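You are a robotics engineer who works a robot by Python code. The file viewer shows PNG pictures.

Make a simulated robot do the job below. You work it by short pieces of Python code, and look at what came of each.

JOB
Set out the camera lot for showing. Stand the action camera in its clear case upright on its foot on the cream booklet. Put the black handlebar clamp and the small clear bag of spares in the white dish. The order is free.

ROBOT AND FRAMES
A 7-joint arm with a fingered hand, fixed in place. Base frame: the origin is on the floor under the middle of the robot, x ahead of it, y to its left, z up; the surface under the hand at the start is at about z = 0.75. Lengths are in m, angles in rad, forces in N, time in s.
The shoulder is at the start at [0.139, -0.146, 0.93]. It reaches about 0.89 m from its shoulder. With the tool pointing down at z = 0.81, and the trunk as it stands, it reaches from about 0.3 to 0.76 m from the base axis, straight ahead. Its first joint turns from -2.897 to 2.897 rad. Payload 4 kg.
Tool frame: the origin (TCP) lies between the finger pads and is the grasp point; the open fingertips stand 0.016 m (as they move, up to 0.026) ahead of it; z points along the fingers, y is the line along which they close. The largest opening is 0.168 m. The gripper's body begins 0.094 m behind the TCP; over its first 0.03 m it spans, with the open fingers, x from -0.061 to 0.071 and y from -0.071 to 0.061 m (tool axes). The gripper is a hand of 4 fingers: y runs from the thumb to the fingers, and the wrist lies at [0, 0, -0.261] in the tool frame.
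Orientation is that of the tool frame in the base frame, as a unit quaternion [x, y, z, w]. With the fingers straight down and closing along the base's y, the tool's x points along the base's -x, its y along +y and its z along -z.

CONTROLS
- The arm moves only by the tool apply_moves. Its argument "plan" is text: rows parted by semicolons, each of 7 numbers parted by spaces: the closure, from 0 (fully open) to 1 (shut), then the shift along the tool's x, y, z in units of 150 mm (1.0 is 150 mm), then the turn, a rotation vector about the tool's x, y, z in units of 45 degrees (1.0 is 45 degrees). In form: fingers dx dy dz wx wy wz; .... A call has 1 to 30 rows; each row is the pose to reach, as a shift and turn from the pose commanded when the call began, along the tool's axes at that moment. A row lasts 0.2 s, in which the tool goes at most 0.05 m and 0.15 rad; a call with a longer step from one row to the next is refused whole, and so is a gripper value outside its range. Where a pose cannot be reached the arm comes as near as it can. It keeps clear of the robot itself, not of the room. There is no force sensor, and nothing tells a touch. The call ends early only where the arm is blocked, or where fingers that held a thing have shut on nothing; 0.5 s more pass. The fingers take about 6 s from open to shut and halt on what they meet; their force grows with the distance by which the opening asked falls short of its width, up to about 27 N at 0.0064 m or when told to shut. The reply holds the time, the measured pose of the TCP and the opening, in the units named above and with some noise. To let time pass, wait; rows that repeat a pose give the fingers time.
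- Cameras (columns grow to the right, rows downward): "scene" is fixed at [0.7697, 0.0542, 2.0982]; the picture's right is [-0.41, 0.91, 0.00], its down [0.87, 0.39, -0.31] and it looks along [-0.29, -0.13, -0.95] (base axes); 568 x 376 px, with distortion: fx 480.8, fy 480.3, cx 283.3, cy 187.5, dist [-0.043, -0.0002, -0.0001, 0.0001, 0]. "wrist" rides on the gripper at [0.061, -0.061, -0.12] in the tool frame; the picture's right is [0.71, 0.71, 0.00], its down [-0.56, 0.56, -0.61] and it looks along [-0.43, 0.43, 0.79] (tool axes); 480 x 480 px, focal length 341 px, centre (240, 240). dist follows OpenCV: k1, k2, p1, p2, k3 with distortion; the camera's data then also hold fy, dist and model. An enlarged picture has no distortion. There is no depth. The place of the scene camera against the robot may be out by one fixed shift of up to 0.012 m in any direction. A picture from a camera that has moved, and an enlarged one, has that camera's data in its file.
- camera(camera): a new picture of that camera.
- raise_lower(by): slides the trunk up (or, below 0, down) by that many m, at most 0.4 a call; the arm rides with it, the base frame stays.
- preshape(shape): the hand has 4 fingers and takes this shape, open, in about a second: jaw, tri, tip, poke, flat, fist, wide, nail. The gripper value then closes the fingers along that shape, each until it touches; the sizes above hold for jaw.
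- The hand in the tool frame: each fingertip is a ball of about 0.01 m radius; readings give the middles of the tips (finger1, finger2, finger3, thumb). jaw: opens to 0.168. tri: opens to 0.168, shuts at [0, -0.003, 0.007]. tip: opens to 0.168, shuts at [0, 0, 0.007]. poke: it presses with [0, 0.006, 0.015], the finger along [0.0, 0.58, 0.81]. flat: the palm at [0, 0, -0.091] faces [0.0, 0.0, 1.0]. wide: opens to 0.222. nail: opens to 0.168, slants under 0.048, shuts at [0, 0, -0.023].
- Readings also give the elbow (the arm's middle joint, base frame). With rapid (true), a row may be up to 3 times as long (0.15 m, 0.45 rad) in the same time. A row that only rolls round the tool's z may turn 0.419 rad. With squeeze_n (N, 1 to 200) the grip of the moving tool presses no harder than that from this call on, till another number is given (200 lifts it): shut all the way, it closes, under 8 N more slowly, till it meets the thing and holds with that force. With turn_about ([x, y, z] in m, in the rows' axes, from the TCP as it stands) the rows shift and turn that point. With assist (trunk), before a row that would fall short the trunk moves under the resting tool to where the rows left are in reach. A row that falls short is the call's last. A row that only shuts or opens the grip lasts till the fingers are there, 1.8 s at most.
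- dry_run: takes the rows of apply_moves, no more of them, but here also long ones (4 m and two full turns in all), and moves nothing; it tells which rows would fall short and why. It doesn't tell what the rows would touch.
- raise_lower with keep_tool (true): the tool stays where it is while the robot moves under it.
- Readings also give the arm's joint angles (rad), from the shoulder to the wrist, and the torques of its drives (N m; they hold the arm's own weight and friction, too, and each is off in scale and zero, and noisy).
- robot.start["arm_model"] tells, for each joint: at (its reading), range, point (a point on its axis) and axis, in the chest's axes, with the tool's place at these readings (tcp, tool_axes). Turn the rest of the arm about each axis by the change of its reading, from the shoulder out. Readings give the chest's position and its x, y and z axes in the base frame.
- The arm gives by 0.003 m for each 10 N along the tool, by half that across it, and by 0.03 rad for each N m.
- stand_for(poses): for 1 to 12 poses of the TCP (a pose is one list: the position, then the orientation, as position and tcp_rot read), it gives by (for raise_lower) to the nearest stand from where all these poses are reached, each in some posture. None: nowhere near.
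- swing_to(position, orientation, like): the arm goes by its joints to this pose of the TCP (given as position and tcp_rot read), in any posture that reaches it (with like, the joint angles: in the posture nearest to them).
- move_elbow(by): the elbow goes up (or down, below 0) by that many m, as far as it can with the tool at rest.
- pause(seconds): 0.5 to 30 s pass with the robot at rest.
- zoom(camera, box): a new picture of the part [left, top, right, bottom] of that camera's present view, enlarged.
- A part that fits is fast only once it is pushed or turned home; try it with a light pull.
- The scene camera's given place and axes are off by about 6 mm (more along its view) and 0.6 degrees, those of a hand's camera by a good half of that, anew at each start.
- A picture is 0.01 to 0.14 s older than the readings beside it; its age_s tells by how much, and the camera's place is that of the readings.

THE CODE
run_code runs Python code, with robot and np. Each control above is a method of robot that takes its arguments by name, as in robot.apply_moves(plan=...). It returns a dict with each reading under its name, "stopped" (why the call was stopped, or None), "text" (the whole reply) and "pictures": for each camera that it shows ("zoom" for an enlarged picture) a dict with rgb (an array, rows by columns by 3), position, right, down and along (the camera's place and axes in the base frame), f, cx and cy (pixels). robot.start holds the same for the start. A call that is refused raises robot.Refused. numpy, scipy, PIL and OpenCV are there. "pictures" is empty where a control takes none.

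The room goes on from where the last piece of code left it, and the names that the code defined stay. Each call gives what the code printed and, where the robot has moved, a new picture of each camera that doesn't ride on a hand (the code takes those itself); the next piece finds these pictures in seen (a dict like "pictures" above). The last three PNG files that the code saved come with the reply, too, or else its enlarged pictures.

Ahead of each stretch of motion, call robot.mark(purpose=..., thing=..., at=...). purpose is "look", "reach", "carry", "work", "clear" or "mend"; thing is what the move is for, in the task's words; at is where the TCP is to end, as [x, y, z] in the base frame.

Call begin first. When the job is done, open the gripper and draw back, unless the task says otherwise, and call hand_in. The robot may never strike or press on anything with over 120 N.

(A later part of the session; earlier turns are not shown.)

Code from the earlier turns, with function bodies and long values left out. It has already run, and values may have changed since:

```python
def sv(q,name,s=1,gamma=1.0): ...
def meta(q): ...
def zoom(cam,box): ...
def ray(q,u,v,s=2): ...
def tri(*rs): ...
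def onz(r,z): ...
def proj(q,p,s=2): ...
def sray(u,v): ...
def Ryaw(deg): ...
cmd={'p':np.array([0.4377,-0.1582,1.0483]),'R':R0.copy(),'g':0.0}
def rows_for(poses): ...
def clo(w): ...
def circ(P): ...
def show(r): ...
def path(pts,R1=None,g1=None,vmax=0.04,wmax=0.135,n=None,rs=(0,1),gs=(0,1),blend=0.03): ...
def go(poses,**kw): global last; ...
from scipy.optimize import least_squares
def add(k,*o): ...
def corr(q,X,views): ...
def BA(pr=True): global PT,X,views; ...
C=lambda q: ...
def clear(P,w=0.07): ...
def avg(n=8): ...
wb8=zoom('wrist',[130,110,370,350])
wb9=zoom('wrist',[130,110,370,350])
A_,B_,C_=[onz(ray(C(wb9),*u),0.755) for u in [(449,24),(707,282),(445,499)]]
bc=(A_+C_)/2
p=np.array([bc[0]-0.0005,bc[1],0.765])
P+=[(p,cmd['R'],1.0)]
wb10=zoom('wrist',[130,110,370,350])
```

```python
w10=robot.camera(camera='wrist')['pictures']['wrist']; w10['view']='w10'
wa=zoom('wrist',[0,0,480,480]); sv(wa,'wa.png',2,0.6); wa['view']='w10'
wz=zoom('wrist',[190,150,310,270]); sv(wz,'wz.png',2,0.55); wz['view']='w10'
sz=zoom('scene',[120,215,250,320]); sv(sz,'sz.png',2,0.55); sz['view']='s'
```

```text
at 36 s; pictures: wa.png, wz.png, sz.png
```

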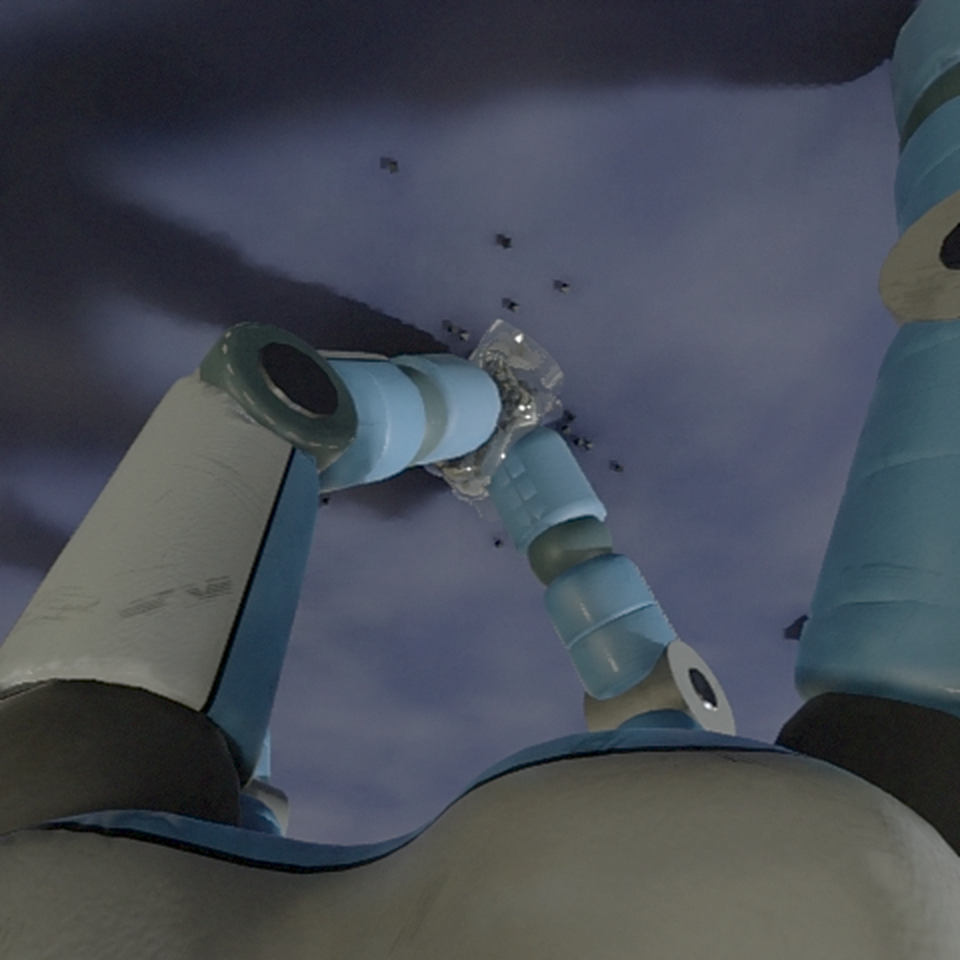

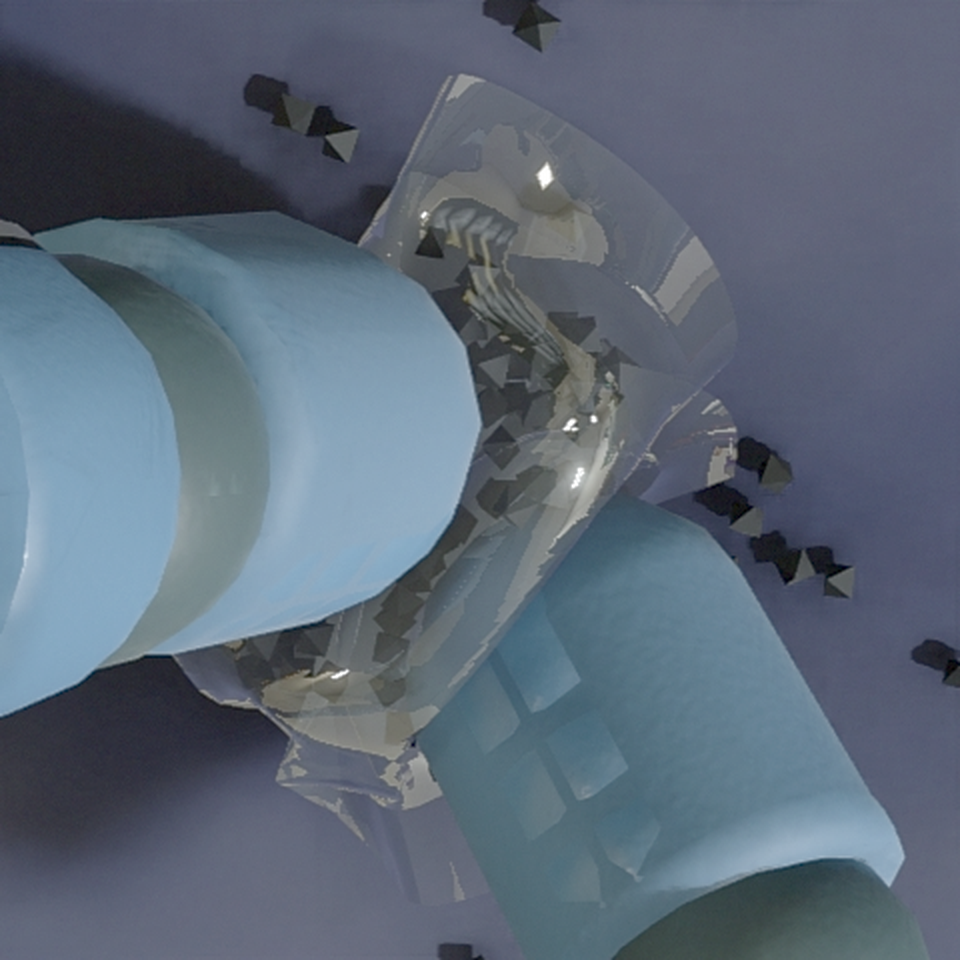

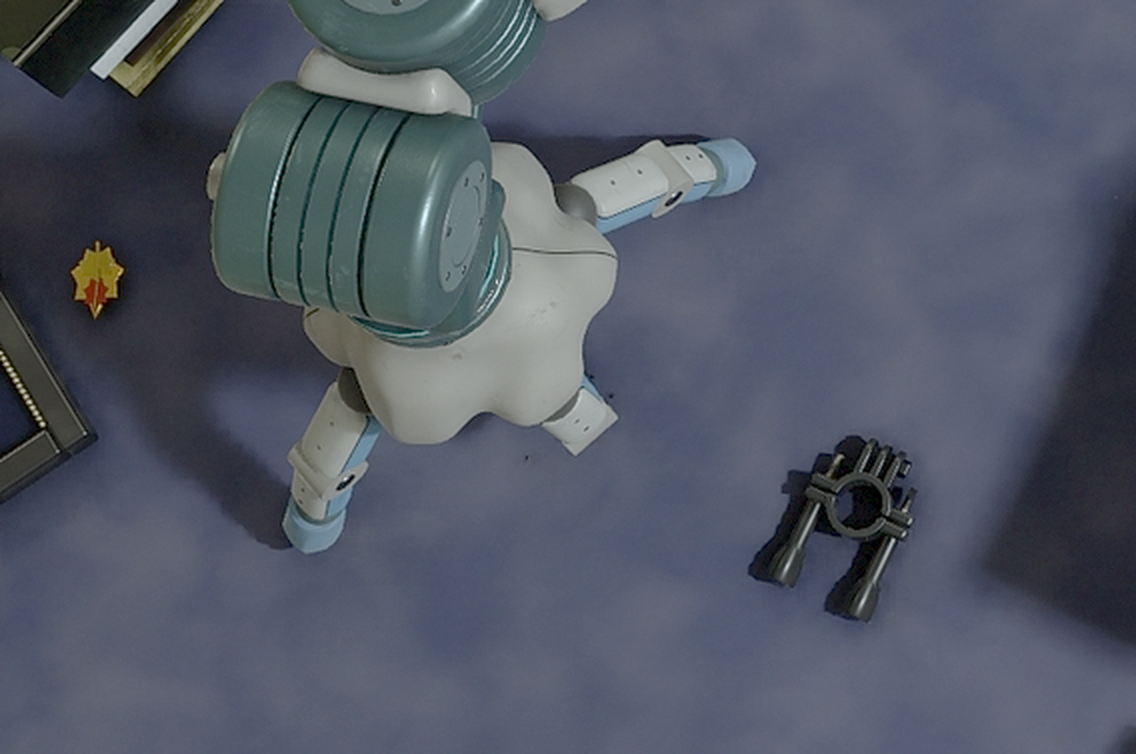

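```python
robot.mark(purpose='carry',thing='small clear bag of spares',at=[0.382,-0.109,0.78])
cmd['g']=clo(0.009)
r11=go([(cmd['p']+[0,0,dz],cmd['R'],clo(0.009)) for dz in (0.004,0.008,0.014,0.021,0.028,0.032)])
wb11=zoom('wrist',[130,60,370,300]); sv(wb11,'wb11.png',2,0.6); wb11['view']='w11'
```

```text
stopped None
time_s 37.3
position [0.6877, -0.2959, 0.7972]
tcp_rot [0.201, 0.98, 0.001, 0.001]
gripper_width 0.0103
shape tip
fingertips [[0.1236, 0.0001, -0.012], [0.0002, 0.0137, 0.0071], [-0.1246, -0.0002, -0.0119], [0.0003, -0.0152, 0.0071]]
joint angles [0.735, -0.293, 1.384, 0.19, -0.674, 1.566, -0.934]
joint torques [0.35, -0.92, -18.11, -6.35, -0.05, 0.13, 0.04]
chest position [-0.0, 0.0012, 1.009]
rows 6 cmd [ 0.6872 -0.297   0.797 ] err [0.0005 0.0011 0.0002] roterr [ 0.0016 -0.0024 -0.0032]
at 38 s; pictures: scene, wb11.png
```

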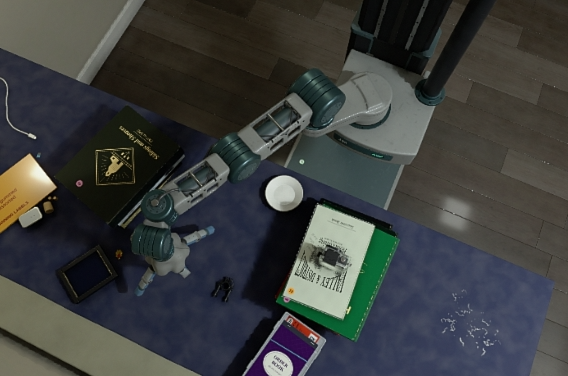

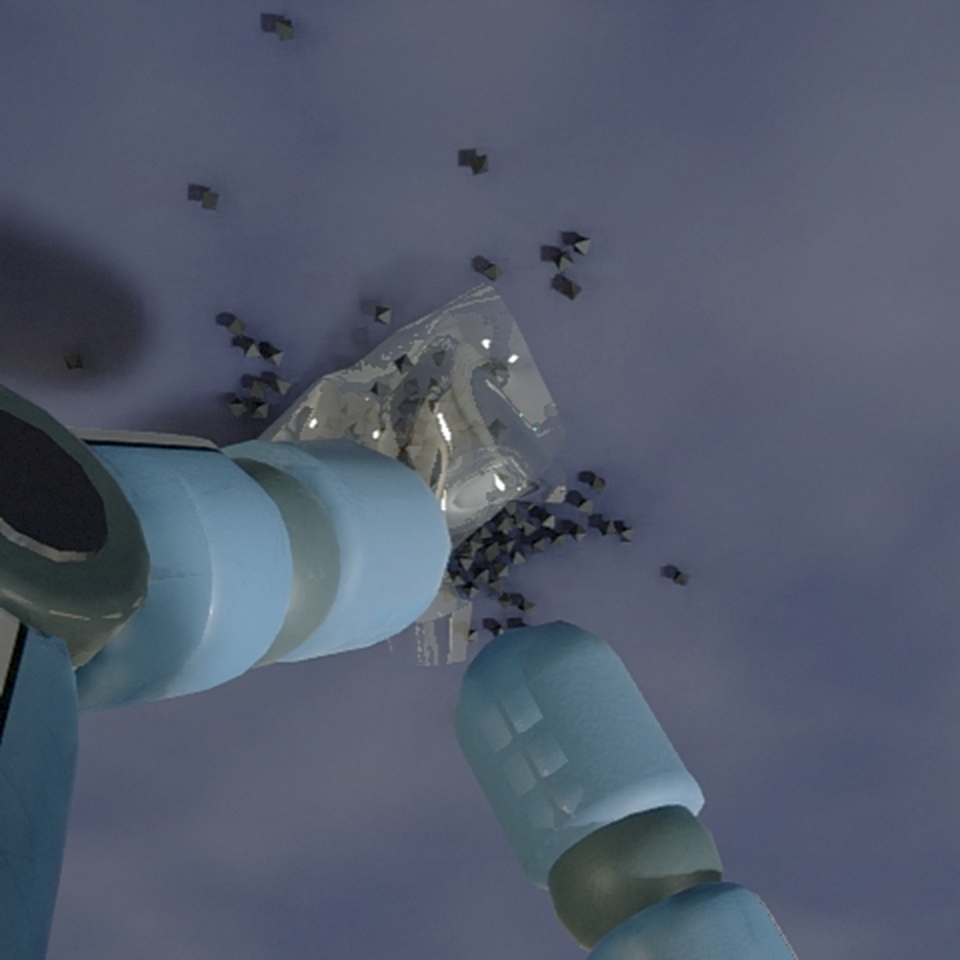

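```python
wa=zoom('wrist',[60,0,420,360]); sv(wa,'wa.png',2,0.6); wa['view']='w11'
wz=zoom('wrist',[175,110,305,240]); sv(wz,'wz.png',2,0.55); wz['view']='w11'
sz=zoom('scene',[155,245,215,290]); sv(sz,'sz.png',2,0.55); sz['view']='s'
```

```text
at 38 s; pictures: wa.png, wz.png, sz.png
```

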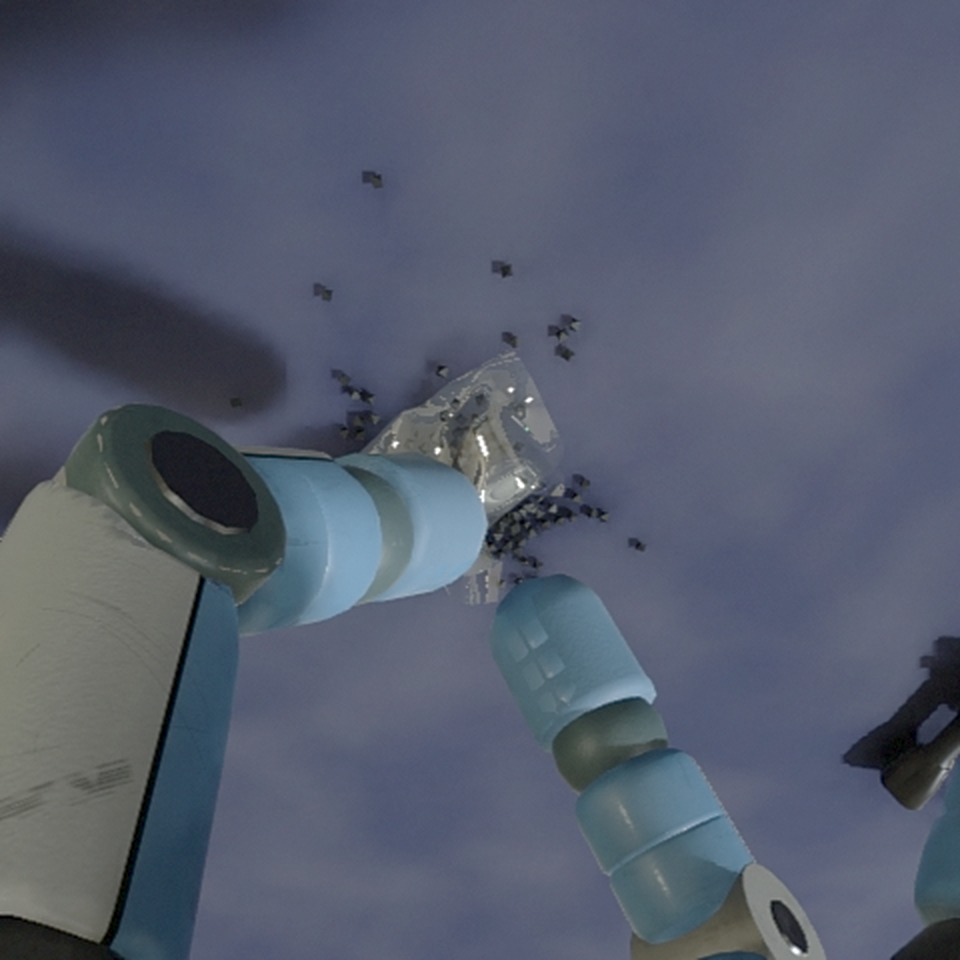

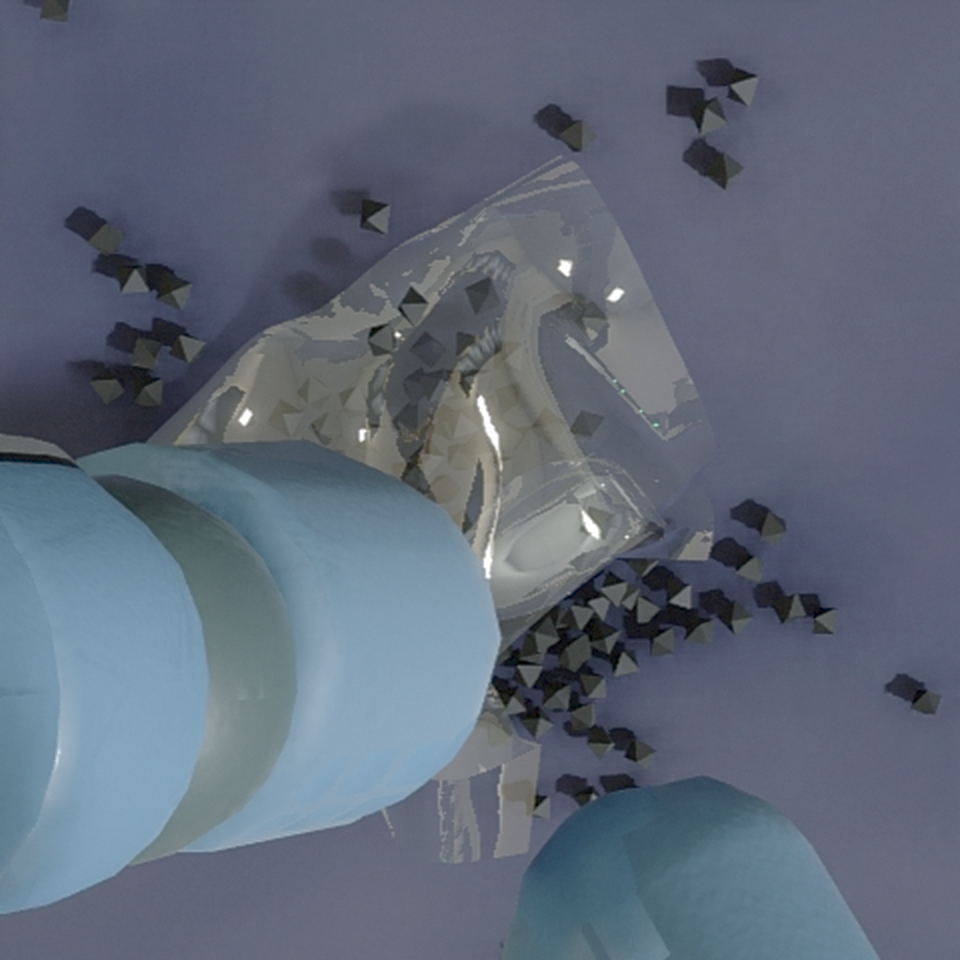

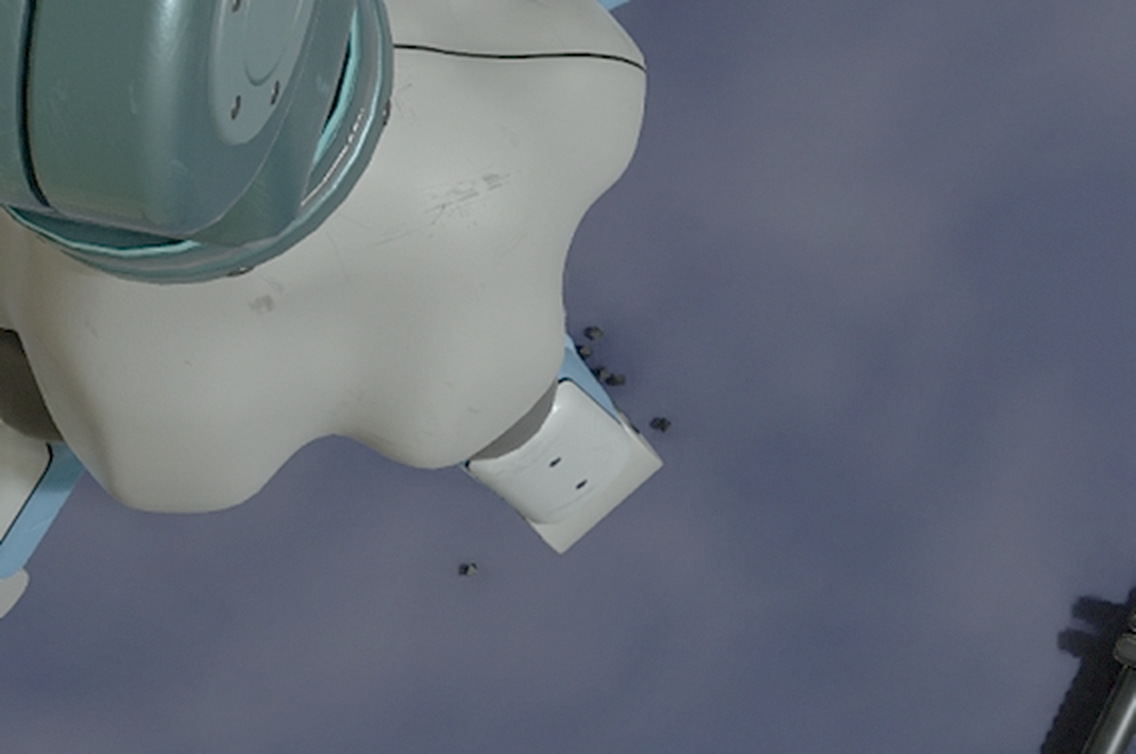

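```python
robot.mark(purpose='mend',thing='small clear bag of spares',at=[0.687,-0.297,0.768])
r12=go([(cmd['p'].copy(),cmd['R'],clo(0.062))])
wa=zoom('wrist',[110,60,350,300]); sv(wa,'wa.png',2,0.6); wa['view']='w12'
wz12=zoom('wrist',[165,115,305,255]); sv(wz12,'wz.png',2,0.55); wz12['view']='w12'
```

```text
stopped None
time_s 38.5
position [0.6876, -0.296, 0.7967]
tcp_rot [0.201, 0.98, 0.001, 0.0]
gripper_width 0.0616
shape tip
fingertips [[0.1236, 0.0001, -0.012], [0.0001, 0.0402, 0.0064], [-0.1246, -0.0002, -0.0119], [0.0003, -0.0402, 0.0074]]
joint angles [0.735, -0.293, 1.384, 0.192, -0.674, 1.566, -0.935]
joint torques [0.22, -0.76, -18.34, -6.57, -0.03, 0.08, 0.04]
chest position [0.0002, 0.0011, 1.009]
rows 1 cmd [ 0.6872 -0.297   0.797 ] err [ 0.0004  0.001  -0.0003] roterr [ 0.002  -0.0004 -0.0032]
at 38 s; pictures: scene, wa.png, wz.png
```

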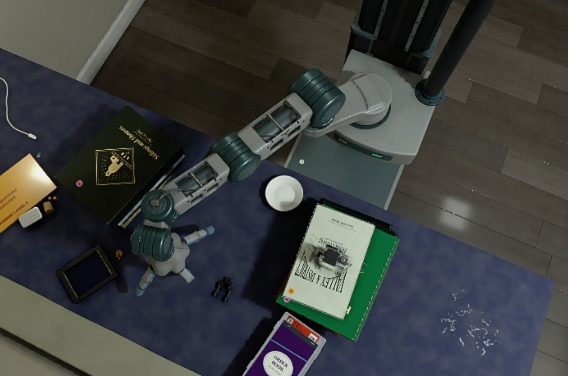

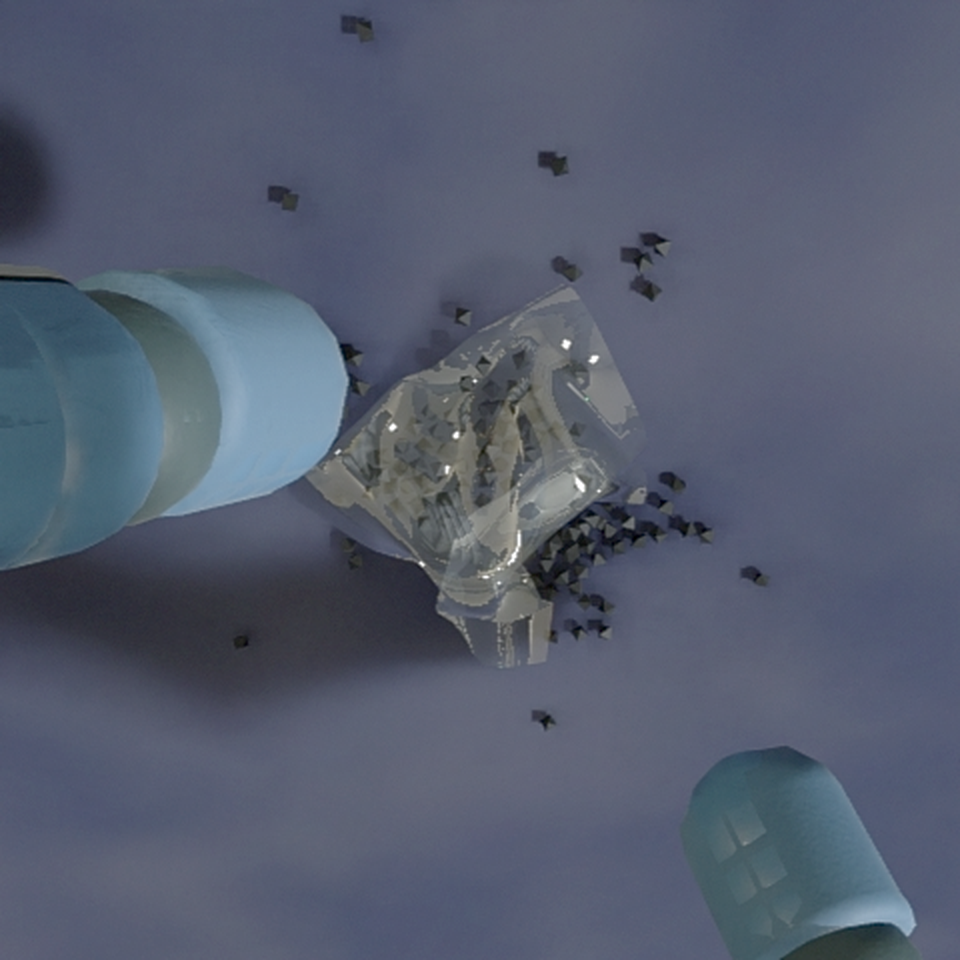

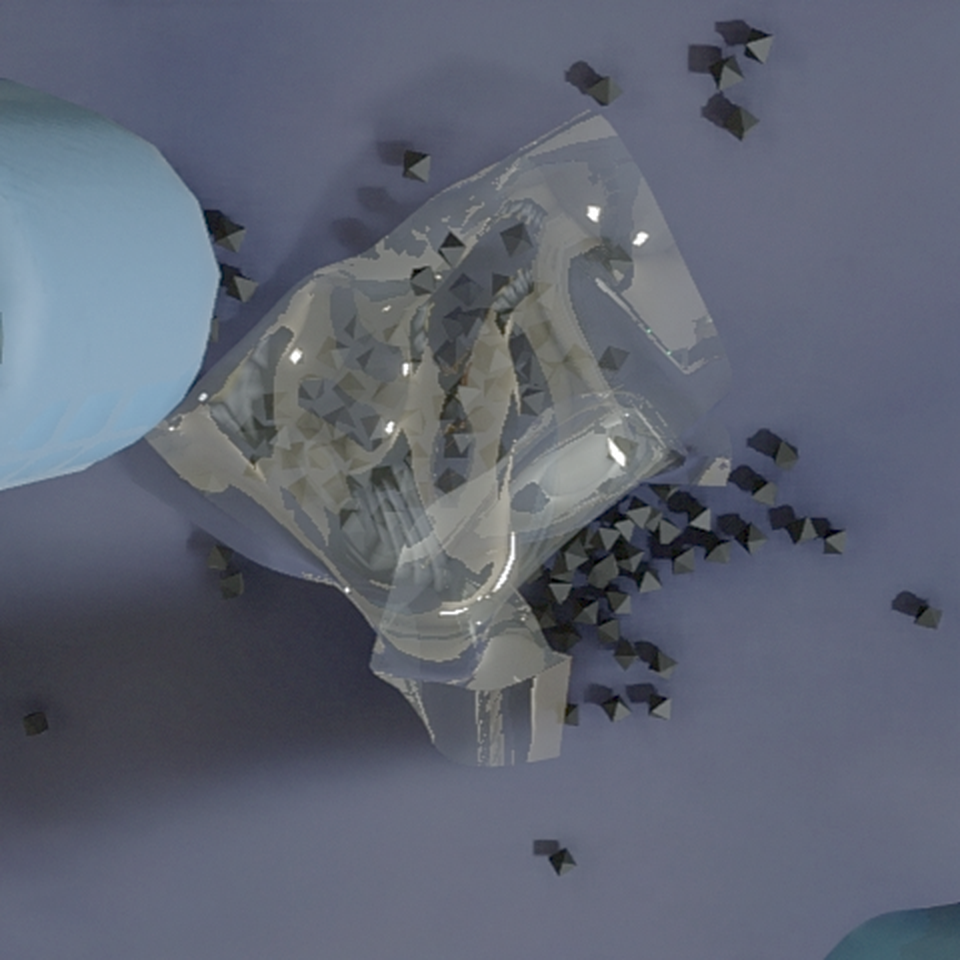

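```python
Rb=cmd['R'].copy()
def loc(p): 
    v=Rb.T@(np.array(p)-np.array([0.6876,-0.296,0.75]));return np.array([v[0],v[1],-v[2]])*1000
for n,u in dict(r1=(455,611),r2=(617,452),r3=(512,555),cA=(597,110),cD=(145,437),cC=(560,757),cB=(728,485),g=(330,430),heap=(620,560)).items():
    print(n,[loc(onz(ray(C(wz12),*u),z)).round(1) for z in (0.752,0.76,0.768)])
robot.mark(purpose='mend',thing='small clear bag of spares',at=[0.687,-0.297,0.77])
r13=go(path([[0.6872,-0.297,0.778]],None,clo(0.052),vmax=0.008))
wz13=zoom('wrist',[160,128,315,283]); sv(wz13,'wz13.png',2,0.55); wz13['view']='w13'
```

```text
r1 [array([-15.1,   5.9,   2. ]), array([-11.5,   2.6,  10. ]), array([-7.8, -0.8, 18. ])]
r2 [array([4.2, 4.9, 2. ]), array([ 6.9,  1.6, 10. ]), array([ 9.5, -1.7, 18. ])]
r3 [array([-8.1,  5.5,  2. ]), array([-4.8,  2.2, 10. ]), array([-1.5, -1.1, 18. ])]
cA [array([ 21.8, -15.6,   2. ]), array([ 23.6, -17.9,  10. ]), array([ 25.5, -20.2,  18. ])]
cD [array([-20.6, -22.1,   2. ]), array([-16.7, -24. ,  10. ]), array([-12.8, -26. ,  18. ])]
cC [array([-19.3,  22.4,   2. ]), array([-15.5,  18.3,  10. ]), array([-11.6,  14.1,  18. ])]
cB [array([ 8.3, 13.2,  2. ]), array([10.8,  9.5, 10. ]), array([13.3,  5.8, 18. ])]
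g [array([-10.1, -12.3,   2. ]), array([ -6.7, -14.7,  10. ]), array([ -3.3, -17.2,  18. ])]
heap [array([-2.3, 12. ,  2. ]), array([ 0.7,  8.4, 10. ]), array([ 3.7,  4.8, 18. ])]
stopped None
time_s 39.6
position [0.6877, -0.2963, 0.7771]
tcp_rot [0.201, 0.98, 0.001, 0.0]
gripper_width 0.0515
shape tip
fingertips [[0.1229, 0.0003, -0.0117], [0.0002, 0.0341, 0.0064], [-0.1233, -0.0004, -0.0115], [0.0003, -0.0347, 0.0075]]
joint angles [0.738, -0.298, 1.456, 0.12, -0.679, 1.566, -0.927]
joint torques [0.73, -0.83, -18.33, -6.64, -0.11, 0.09, 0.07]
chest position [0.0002, 0.0011, 1.009]
rows 4 cmd [ 0.6872 -0.297   0.778 ] err [ 0.0005  0.0007 -0.0009] roterr [ 0.002  -0.0004 -0.0032]
at 40 s; pictures: scene, wz13.png
```

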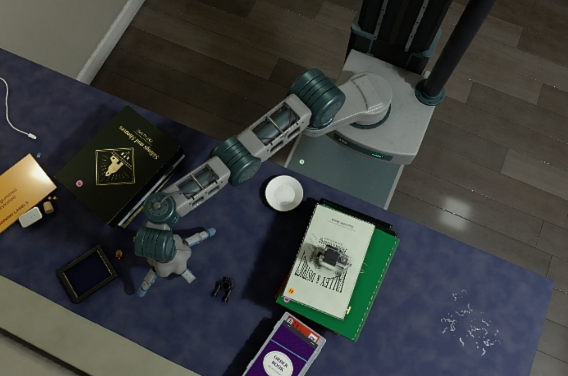

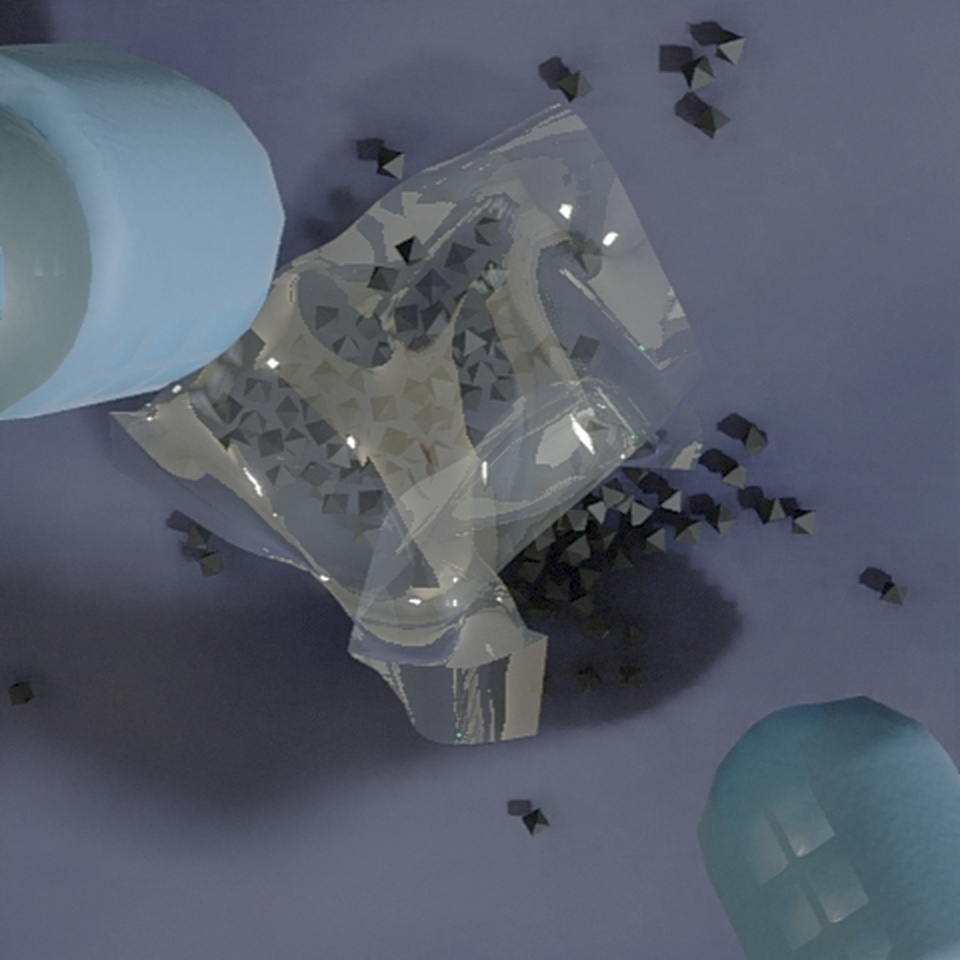

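```python
ref=[((758,45),(731,47)),((417,165),(391,163)),((834,541),(803,521)),((927,615),(894,592)),((562,861),(536,820)),((35,722),(21,692)),((783,452),(753,437)),((232,583),(210,561))]
q12=C(wz12);q13=C(wz13)
G=[onz(ray(q12,*a),0.751) for a,b in ref]
def f(d):
    q=dict(q13);q['position']=q13['position']+d
    return np.concatenate([proj(q,g)-b for g,(a,b) in zip(G,ref)])
s=least_squares(f,np.zeros(3),x_scale=1e-3);print(s.x,np.abs(s.fun).max());q13['position']=q13['position']+s.x
for n,(a,b) in dict(cA=((597,110),(567,101)),cD=((145,437),(110,412)),cC=((560,757),(537,735)),c2=((571,657),(548,635)),c3=((370,667),(348,650)),cB=((728,485),(697,468)),fl=((688,374),(660,369)),fr=((683,458),(655,440)),fl2=((598,280),(562,269)),rt=((612,393),(580,379)),cC2=((497,767),(462,744)),e=((318,270),(283,268)),g1=((452,246),(407,249)),g2=((615,357),(585,349)),g3=((515,238),(490,230)),arc=((440,661),(415,644))).items():
    p,e=tri(ray(q12,*a),ray(q13,*b));print(n,loc(p).round(1),np.linalg.norm(e).round(5))
z_=zoom('wrist',[205,175,285,255]); 
a=z_['rgb'].astype(float);a=np.clip((a-a.min())/(np.percentile(a,99)-a.min()),0,1)**0.7
sv((a*255).astype(np.uint8),'zz.png',2)
```

```text
[ 0.0001  0.0015 -0.0007] 1.8997182142852012
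cA [ 18.1 -11.2 -13.8] 0.00012
cD [-22.6 -21.8  -1.9] 0.00071
cC [-13.9  16.8  13. ] 0.00013
c2 [-9.7 14.   6.1] 0.00014
c3 [-18.7   0.5  12.2] 7e-05
cB [ 7.7 13.9  0.3] 8e-05
fl [14.6  1.   9.3] 0.0
fr [ 5.9 11.1 -2.9] 2e-05
fl2 [11.3 -4.8 -3.4] 0.00035
rt [ 6.2  2.1 -1.4] 0.00019
cC2 [-17.8  12.8  14.3] 0.00039
e [  2.5 -24.4  11.9] 0.00032
g1 [ 12.9 -21.6  20.2] 0.00057
g2 [10.3 -2.   4.4] 0.0001
g3 [  9.4 -11.4  -3.6] 4e-05
arc [-14.6   4.   12.2] 1e-05
at 40 s; pictures: zz.png
```

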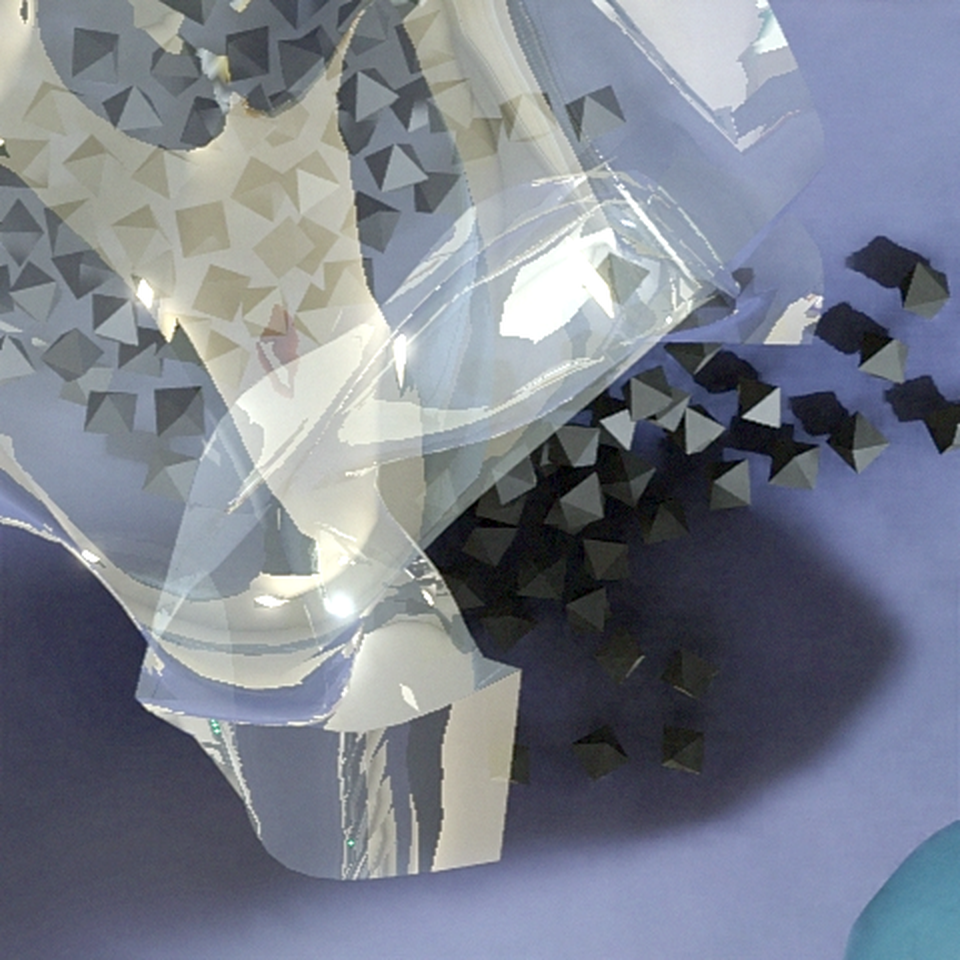

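```python
def unloc(x,y,z): 
    p=np.array([0.6876,-0.296,0])+Rb@np.array([x,y,0])/1000;p[2]=z;return p
p=unloc(-10,4.5,0.7685)-[0.0005,0.0007,0]
robot.mark(purpose='mend',thing='small clear bag of spares',at=p.tolist())
P=path([p+[0,0,0.005],p],None,clo(0.040),vmax=0.005)
P+=[(p,cmd['R'],1.0)]
r14=go(P,squeeze_n=4)
wz14=zoom('wrist',[150,130,330,310]); wz14['view']='w14'
if r14['stopped'] is None and r14['gripper_width']<0.008:
    r15=go([(p+[0,0,dz],cmd['R'],1.0) for dz in (0.003,0.008,0.014,0.02,0.025,0.028)])
    wz15=zoom('wrist',[150,110,330,290]); sv(wz15,'wz15.png',2,0.55); wz15['view']='w15'
sv(wz14,'wz14.png',2,0.55)
```

```text
stopped None
time_s 43.1
position [0.6984, -0.2973, 0.77]
tcp_rot [0.201, 0.98, 0.002, 0.001]
gripper_width 0.0
shape tip
fingertips [[0.1163, 0.0001, -0.0063], [-0.0001, 0.0151, 0.0091], [-0.1155, -0.0004, -0.006], [-0.0001, -0.0077, 0.0076]]
joint angles [0.627, -0.175, 1.482, 0.094, -0.553, 1.562, -1.065]
joint torques [0.05, -0.26, -16.85, -5.64, 0.1, 0.13, -0.03]
chest position [-0.0001, 0.0012, 1.009]
rows 6 cmd [ 0.6981 -0.2965  0.7685] err [ 0.0003 -0.0008  0.0015] roterr [ 0.0035 -0.0028 -0.0032]
stopped None
time_s 45.0
position [0.6985, -0.2977, 0.7973]
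tcp_rot [0.202, 0.979, 0.001, 0.001]
gripper_width 0.0
shape tip
fingertips [[0.1075, -0.0001, -0.0003], [-0.0001, 0.0151, 0.0091], [-0.1064, 0.0006, 0.0004], [0.0003, -0.0072, 0.0076]]
joint angles [0.62, -0.168, 1.386, 0.19, -0.553, 1.564, -1.065]
joint torques [0.39, -0.9, -18.58, -6.39, -0.08, 0.13, 0.04]
chest position [0.0002, 0.0011, 1.009]
rows 6 cmd [ 0.6981 -0.2965  0.7965] err [ 0.0004 -0.0012  0.0008] roterr [ 0.0016 -0.0024 -0.0055]
at 45 s; pictures: scene, wz15.png, wz14.png
```

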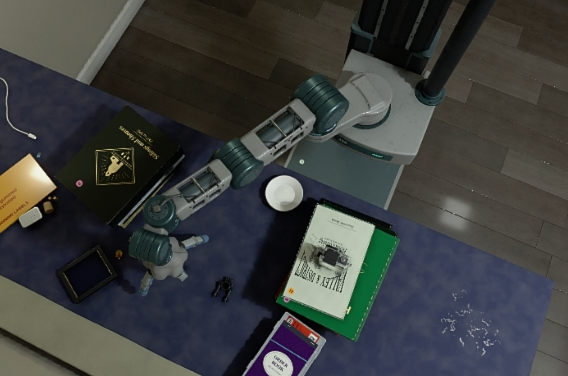

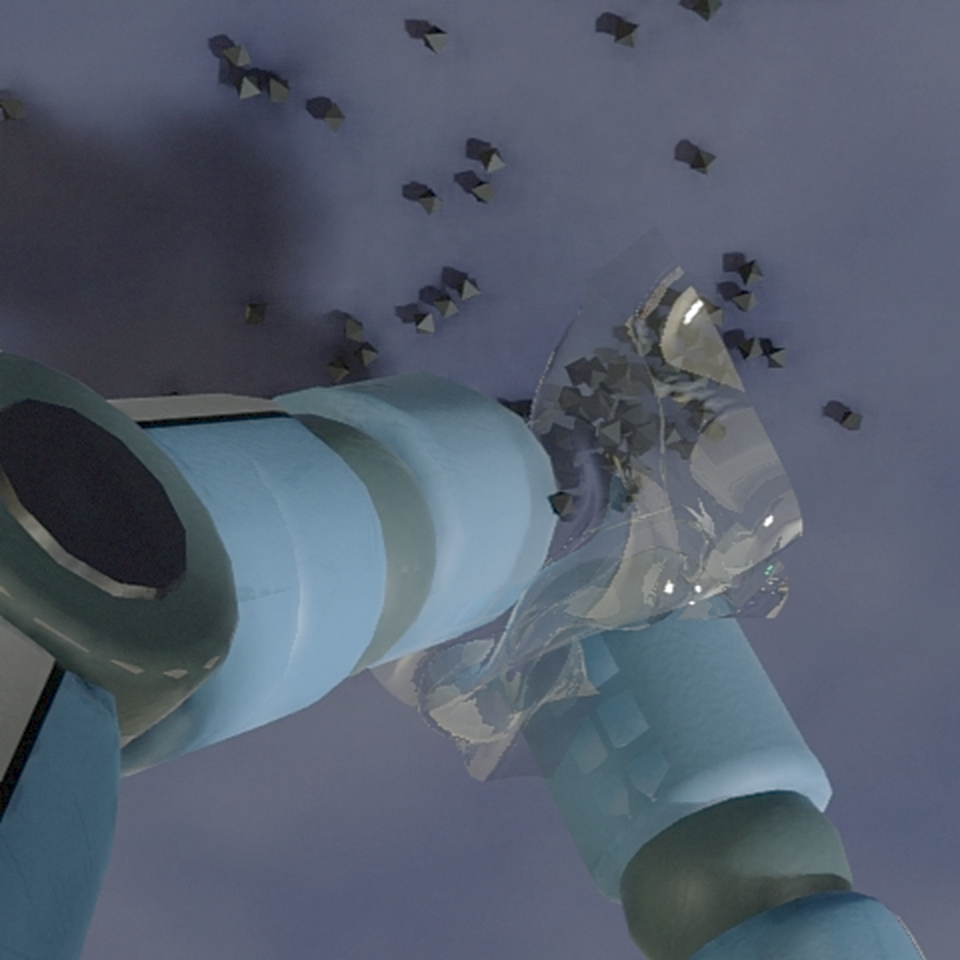

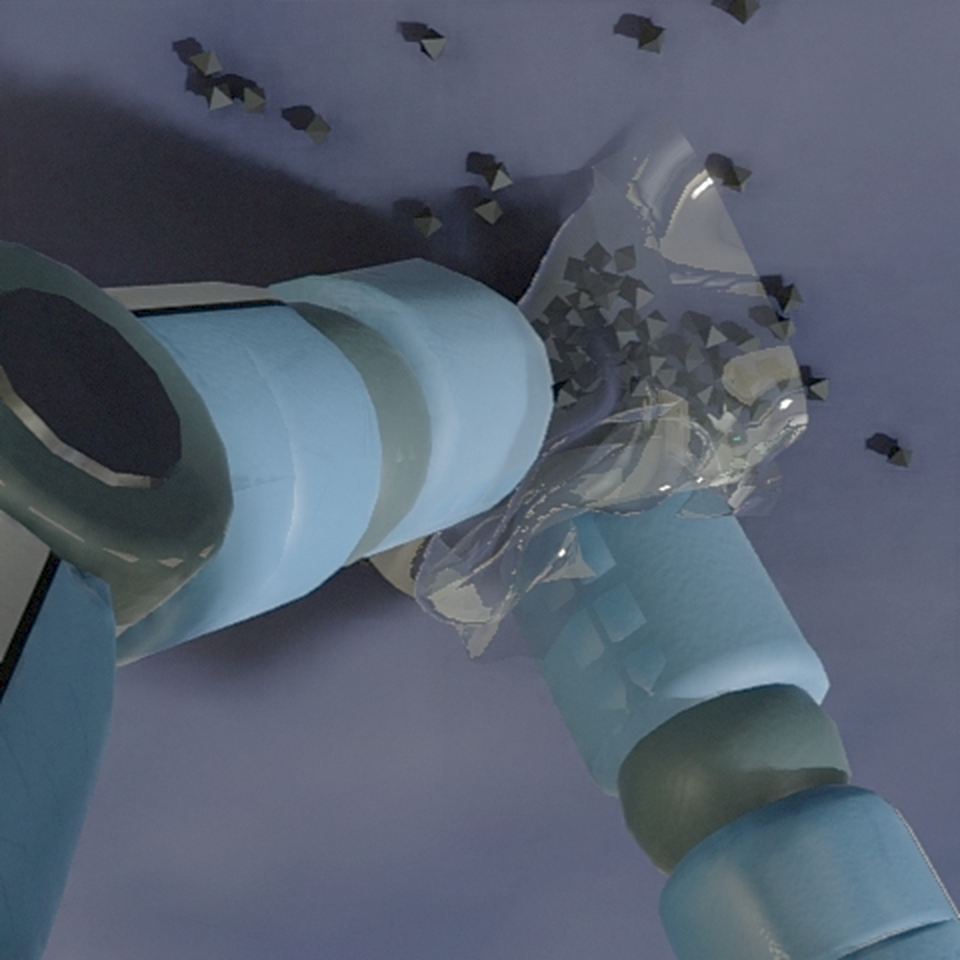

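```python
robot.mark(purpose='carry',thing='small clear bag of spares',at=[0.388,-0.121,0.783])
Pn=path([cmd['p']+[0,0,0.033],[0.388,-0.121,0.83],[0.388,-0.121,0.783]],vmax=0.028,blend=0.04)
r16=go(Pn)
wz16=zoom('wrist',[90,60,390,360]); sv(wz16,'wz16.png',2,1); wz16['view']='w16'
sg=zoom('scene',[150,235,222,289]); sv(sg,'sg.png',2,0.55); sg['view']='s'
```

```text
stopped None
time_s 50.8
position [0.3881, -0.1223, 0.7826]
tcp_rot [0.201, 0.98, 0.001, 0.0]
gripper_width 0.0
shape tip
fingertips [[0.1075, -0.0001, -0.0003], [0.0001, 0.0139, 0.0092], [-0.1064, 0.0006, 0.0004], [0.0003, -0.0064, 0.0082]]
joint angles [1.988, -2.059, 0.534, 1.806, -0.003, 0.799, -1.093]
joint torques [-0.09, -0.86, -12.9, -5.37, 0.07, 0.0, 0.05]
chest position [0.0001, 0.0012, 1.0094]
rows 21 cmd [ 0.388 -0.121  0.783] err [ 0.0001 -0.0013 -0.0004] roterr [ 0.002  -0.0004 -0.0032]
at 52 s; pictures: scene, wz16.png, sg.png
```

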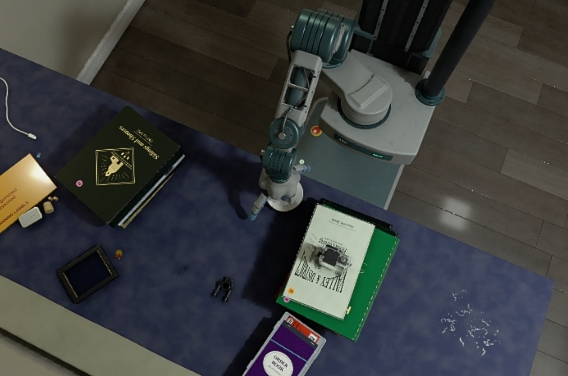

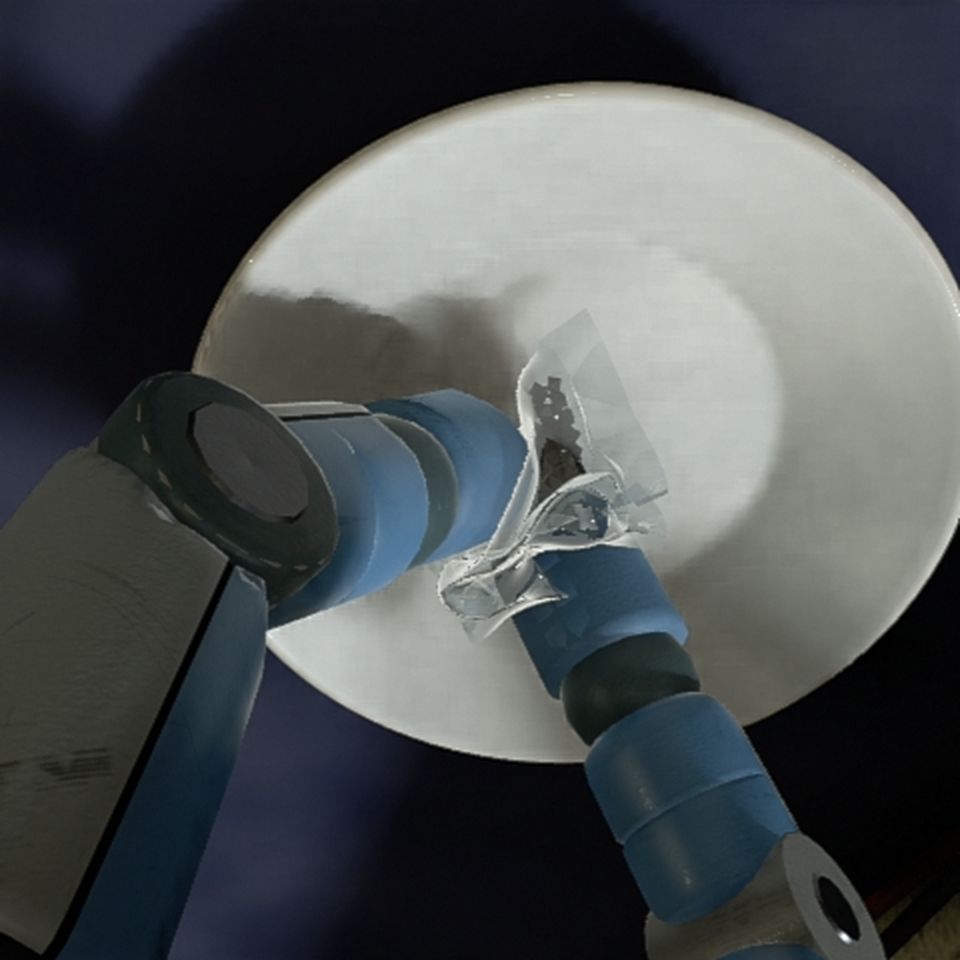

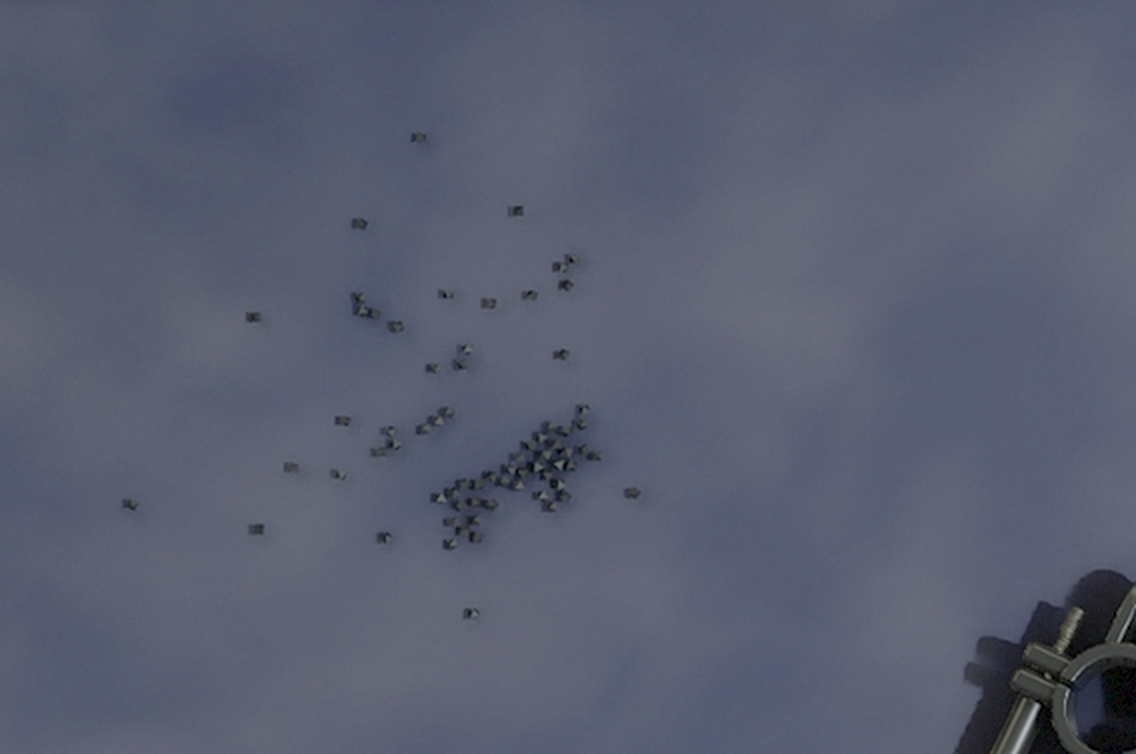

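```python
robot.mark(purpose='clear',thing='small clear bag of spares',at=[0.388,-0.121,0.825])
P=[(cmd['p'].copy(),cmd['R'],clo(0.028))]
g_=cmd['g'];cmd['g']=clo(0.028);P+=path([[0.388,-0.121,0.825]],None,clo(0.055),vmax=0.015);cmd['g']=g_
r17=go(P)
wz17=zoom('wrist',[130,40,390,300]); sv(wz17,'wz17.png',2,1); wz17['view']='w17'
st=zoom('scene',[130,170,310,310]); sv(st,'st.png',2,0.55); st['view']='s'
```

```text
stopped None
time_s 53.8
position [0.3879, -0.1217, 0.8241]
tcp_rot [0.201, 0.98, 0.001, 0.001]
gripper_width 0.0551
shape tip
fingertips [[0.1245, -0.0005, -0.0133], [0.0007, 0.0362, 0.0069], [-0.1236, 0.0, -0.0125], [0.0002, -0.0371, 0.0062]]
joint angles [1.96, -2.039, 0.438, 1.791, -0.005, 0.909, -1.086]
joint torques [0.4, -0.58, -12.28, -5.82, -0.04, 0.13, 0.01]
chest position [-0.0, 0.0012, 1.0094]
rows 5 cmd [ 0.388 -0.121  0.825] err [-0.0001 -0.0007 -0.0009] roterr [ 0.0016 -0.0024 -0.0032]
at 54 s; pictures: scene, wz17.png, st.png
```

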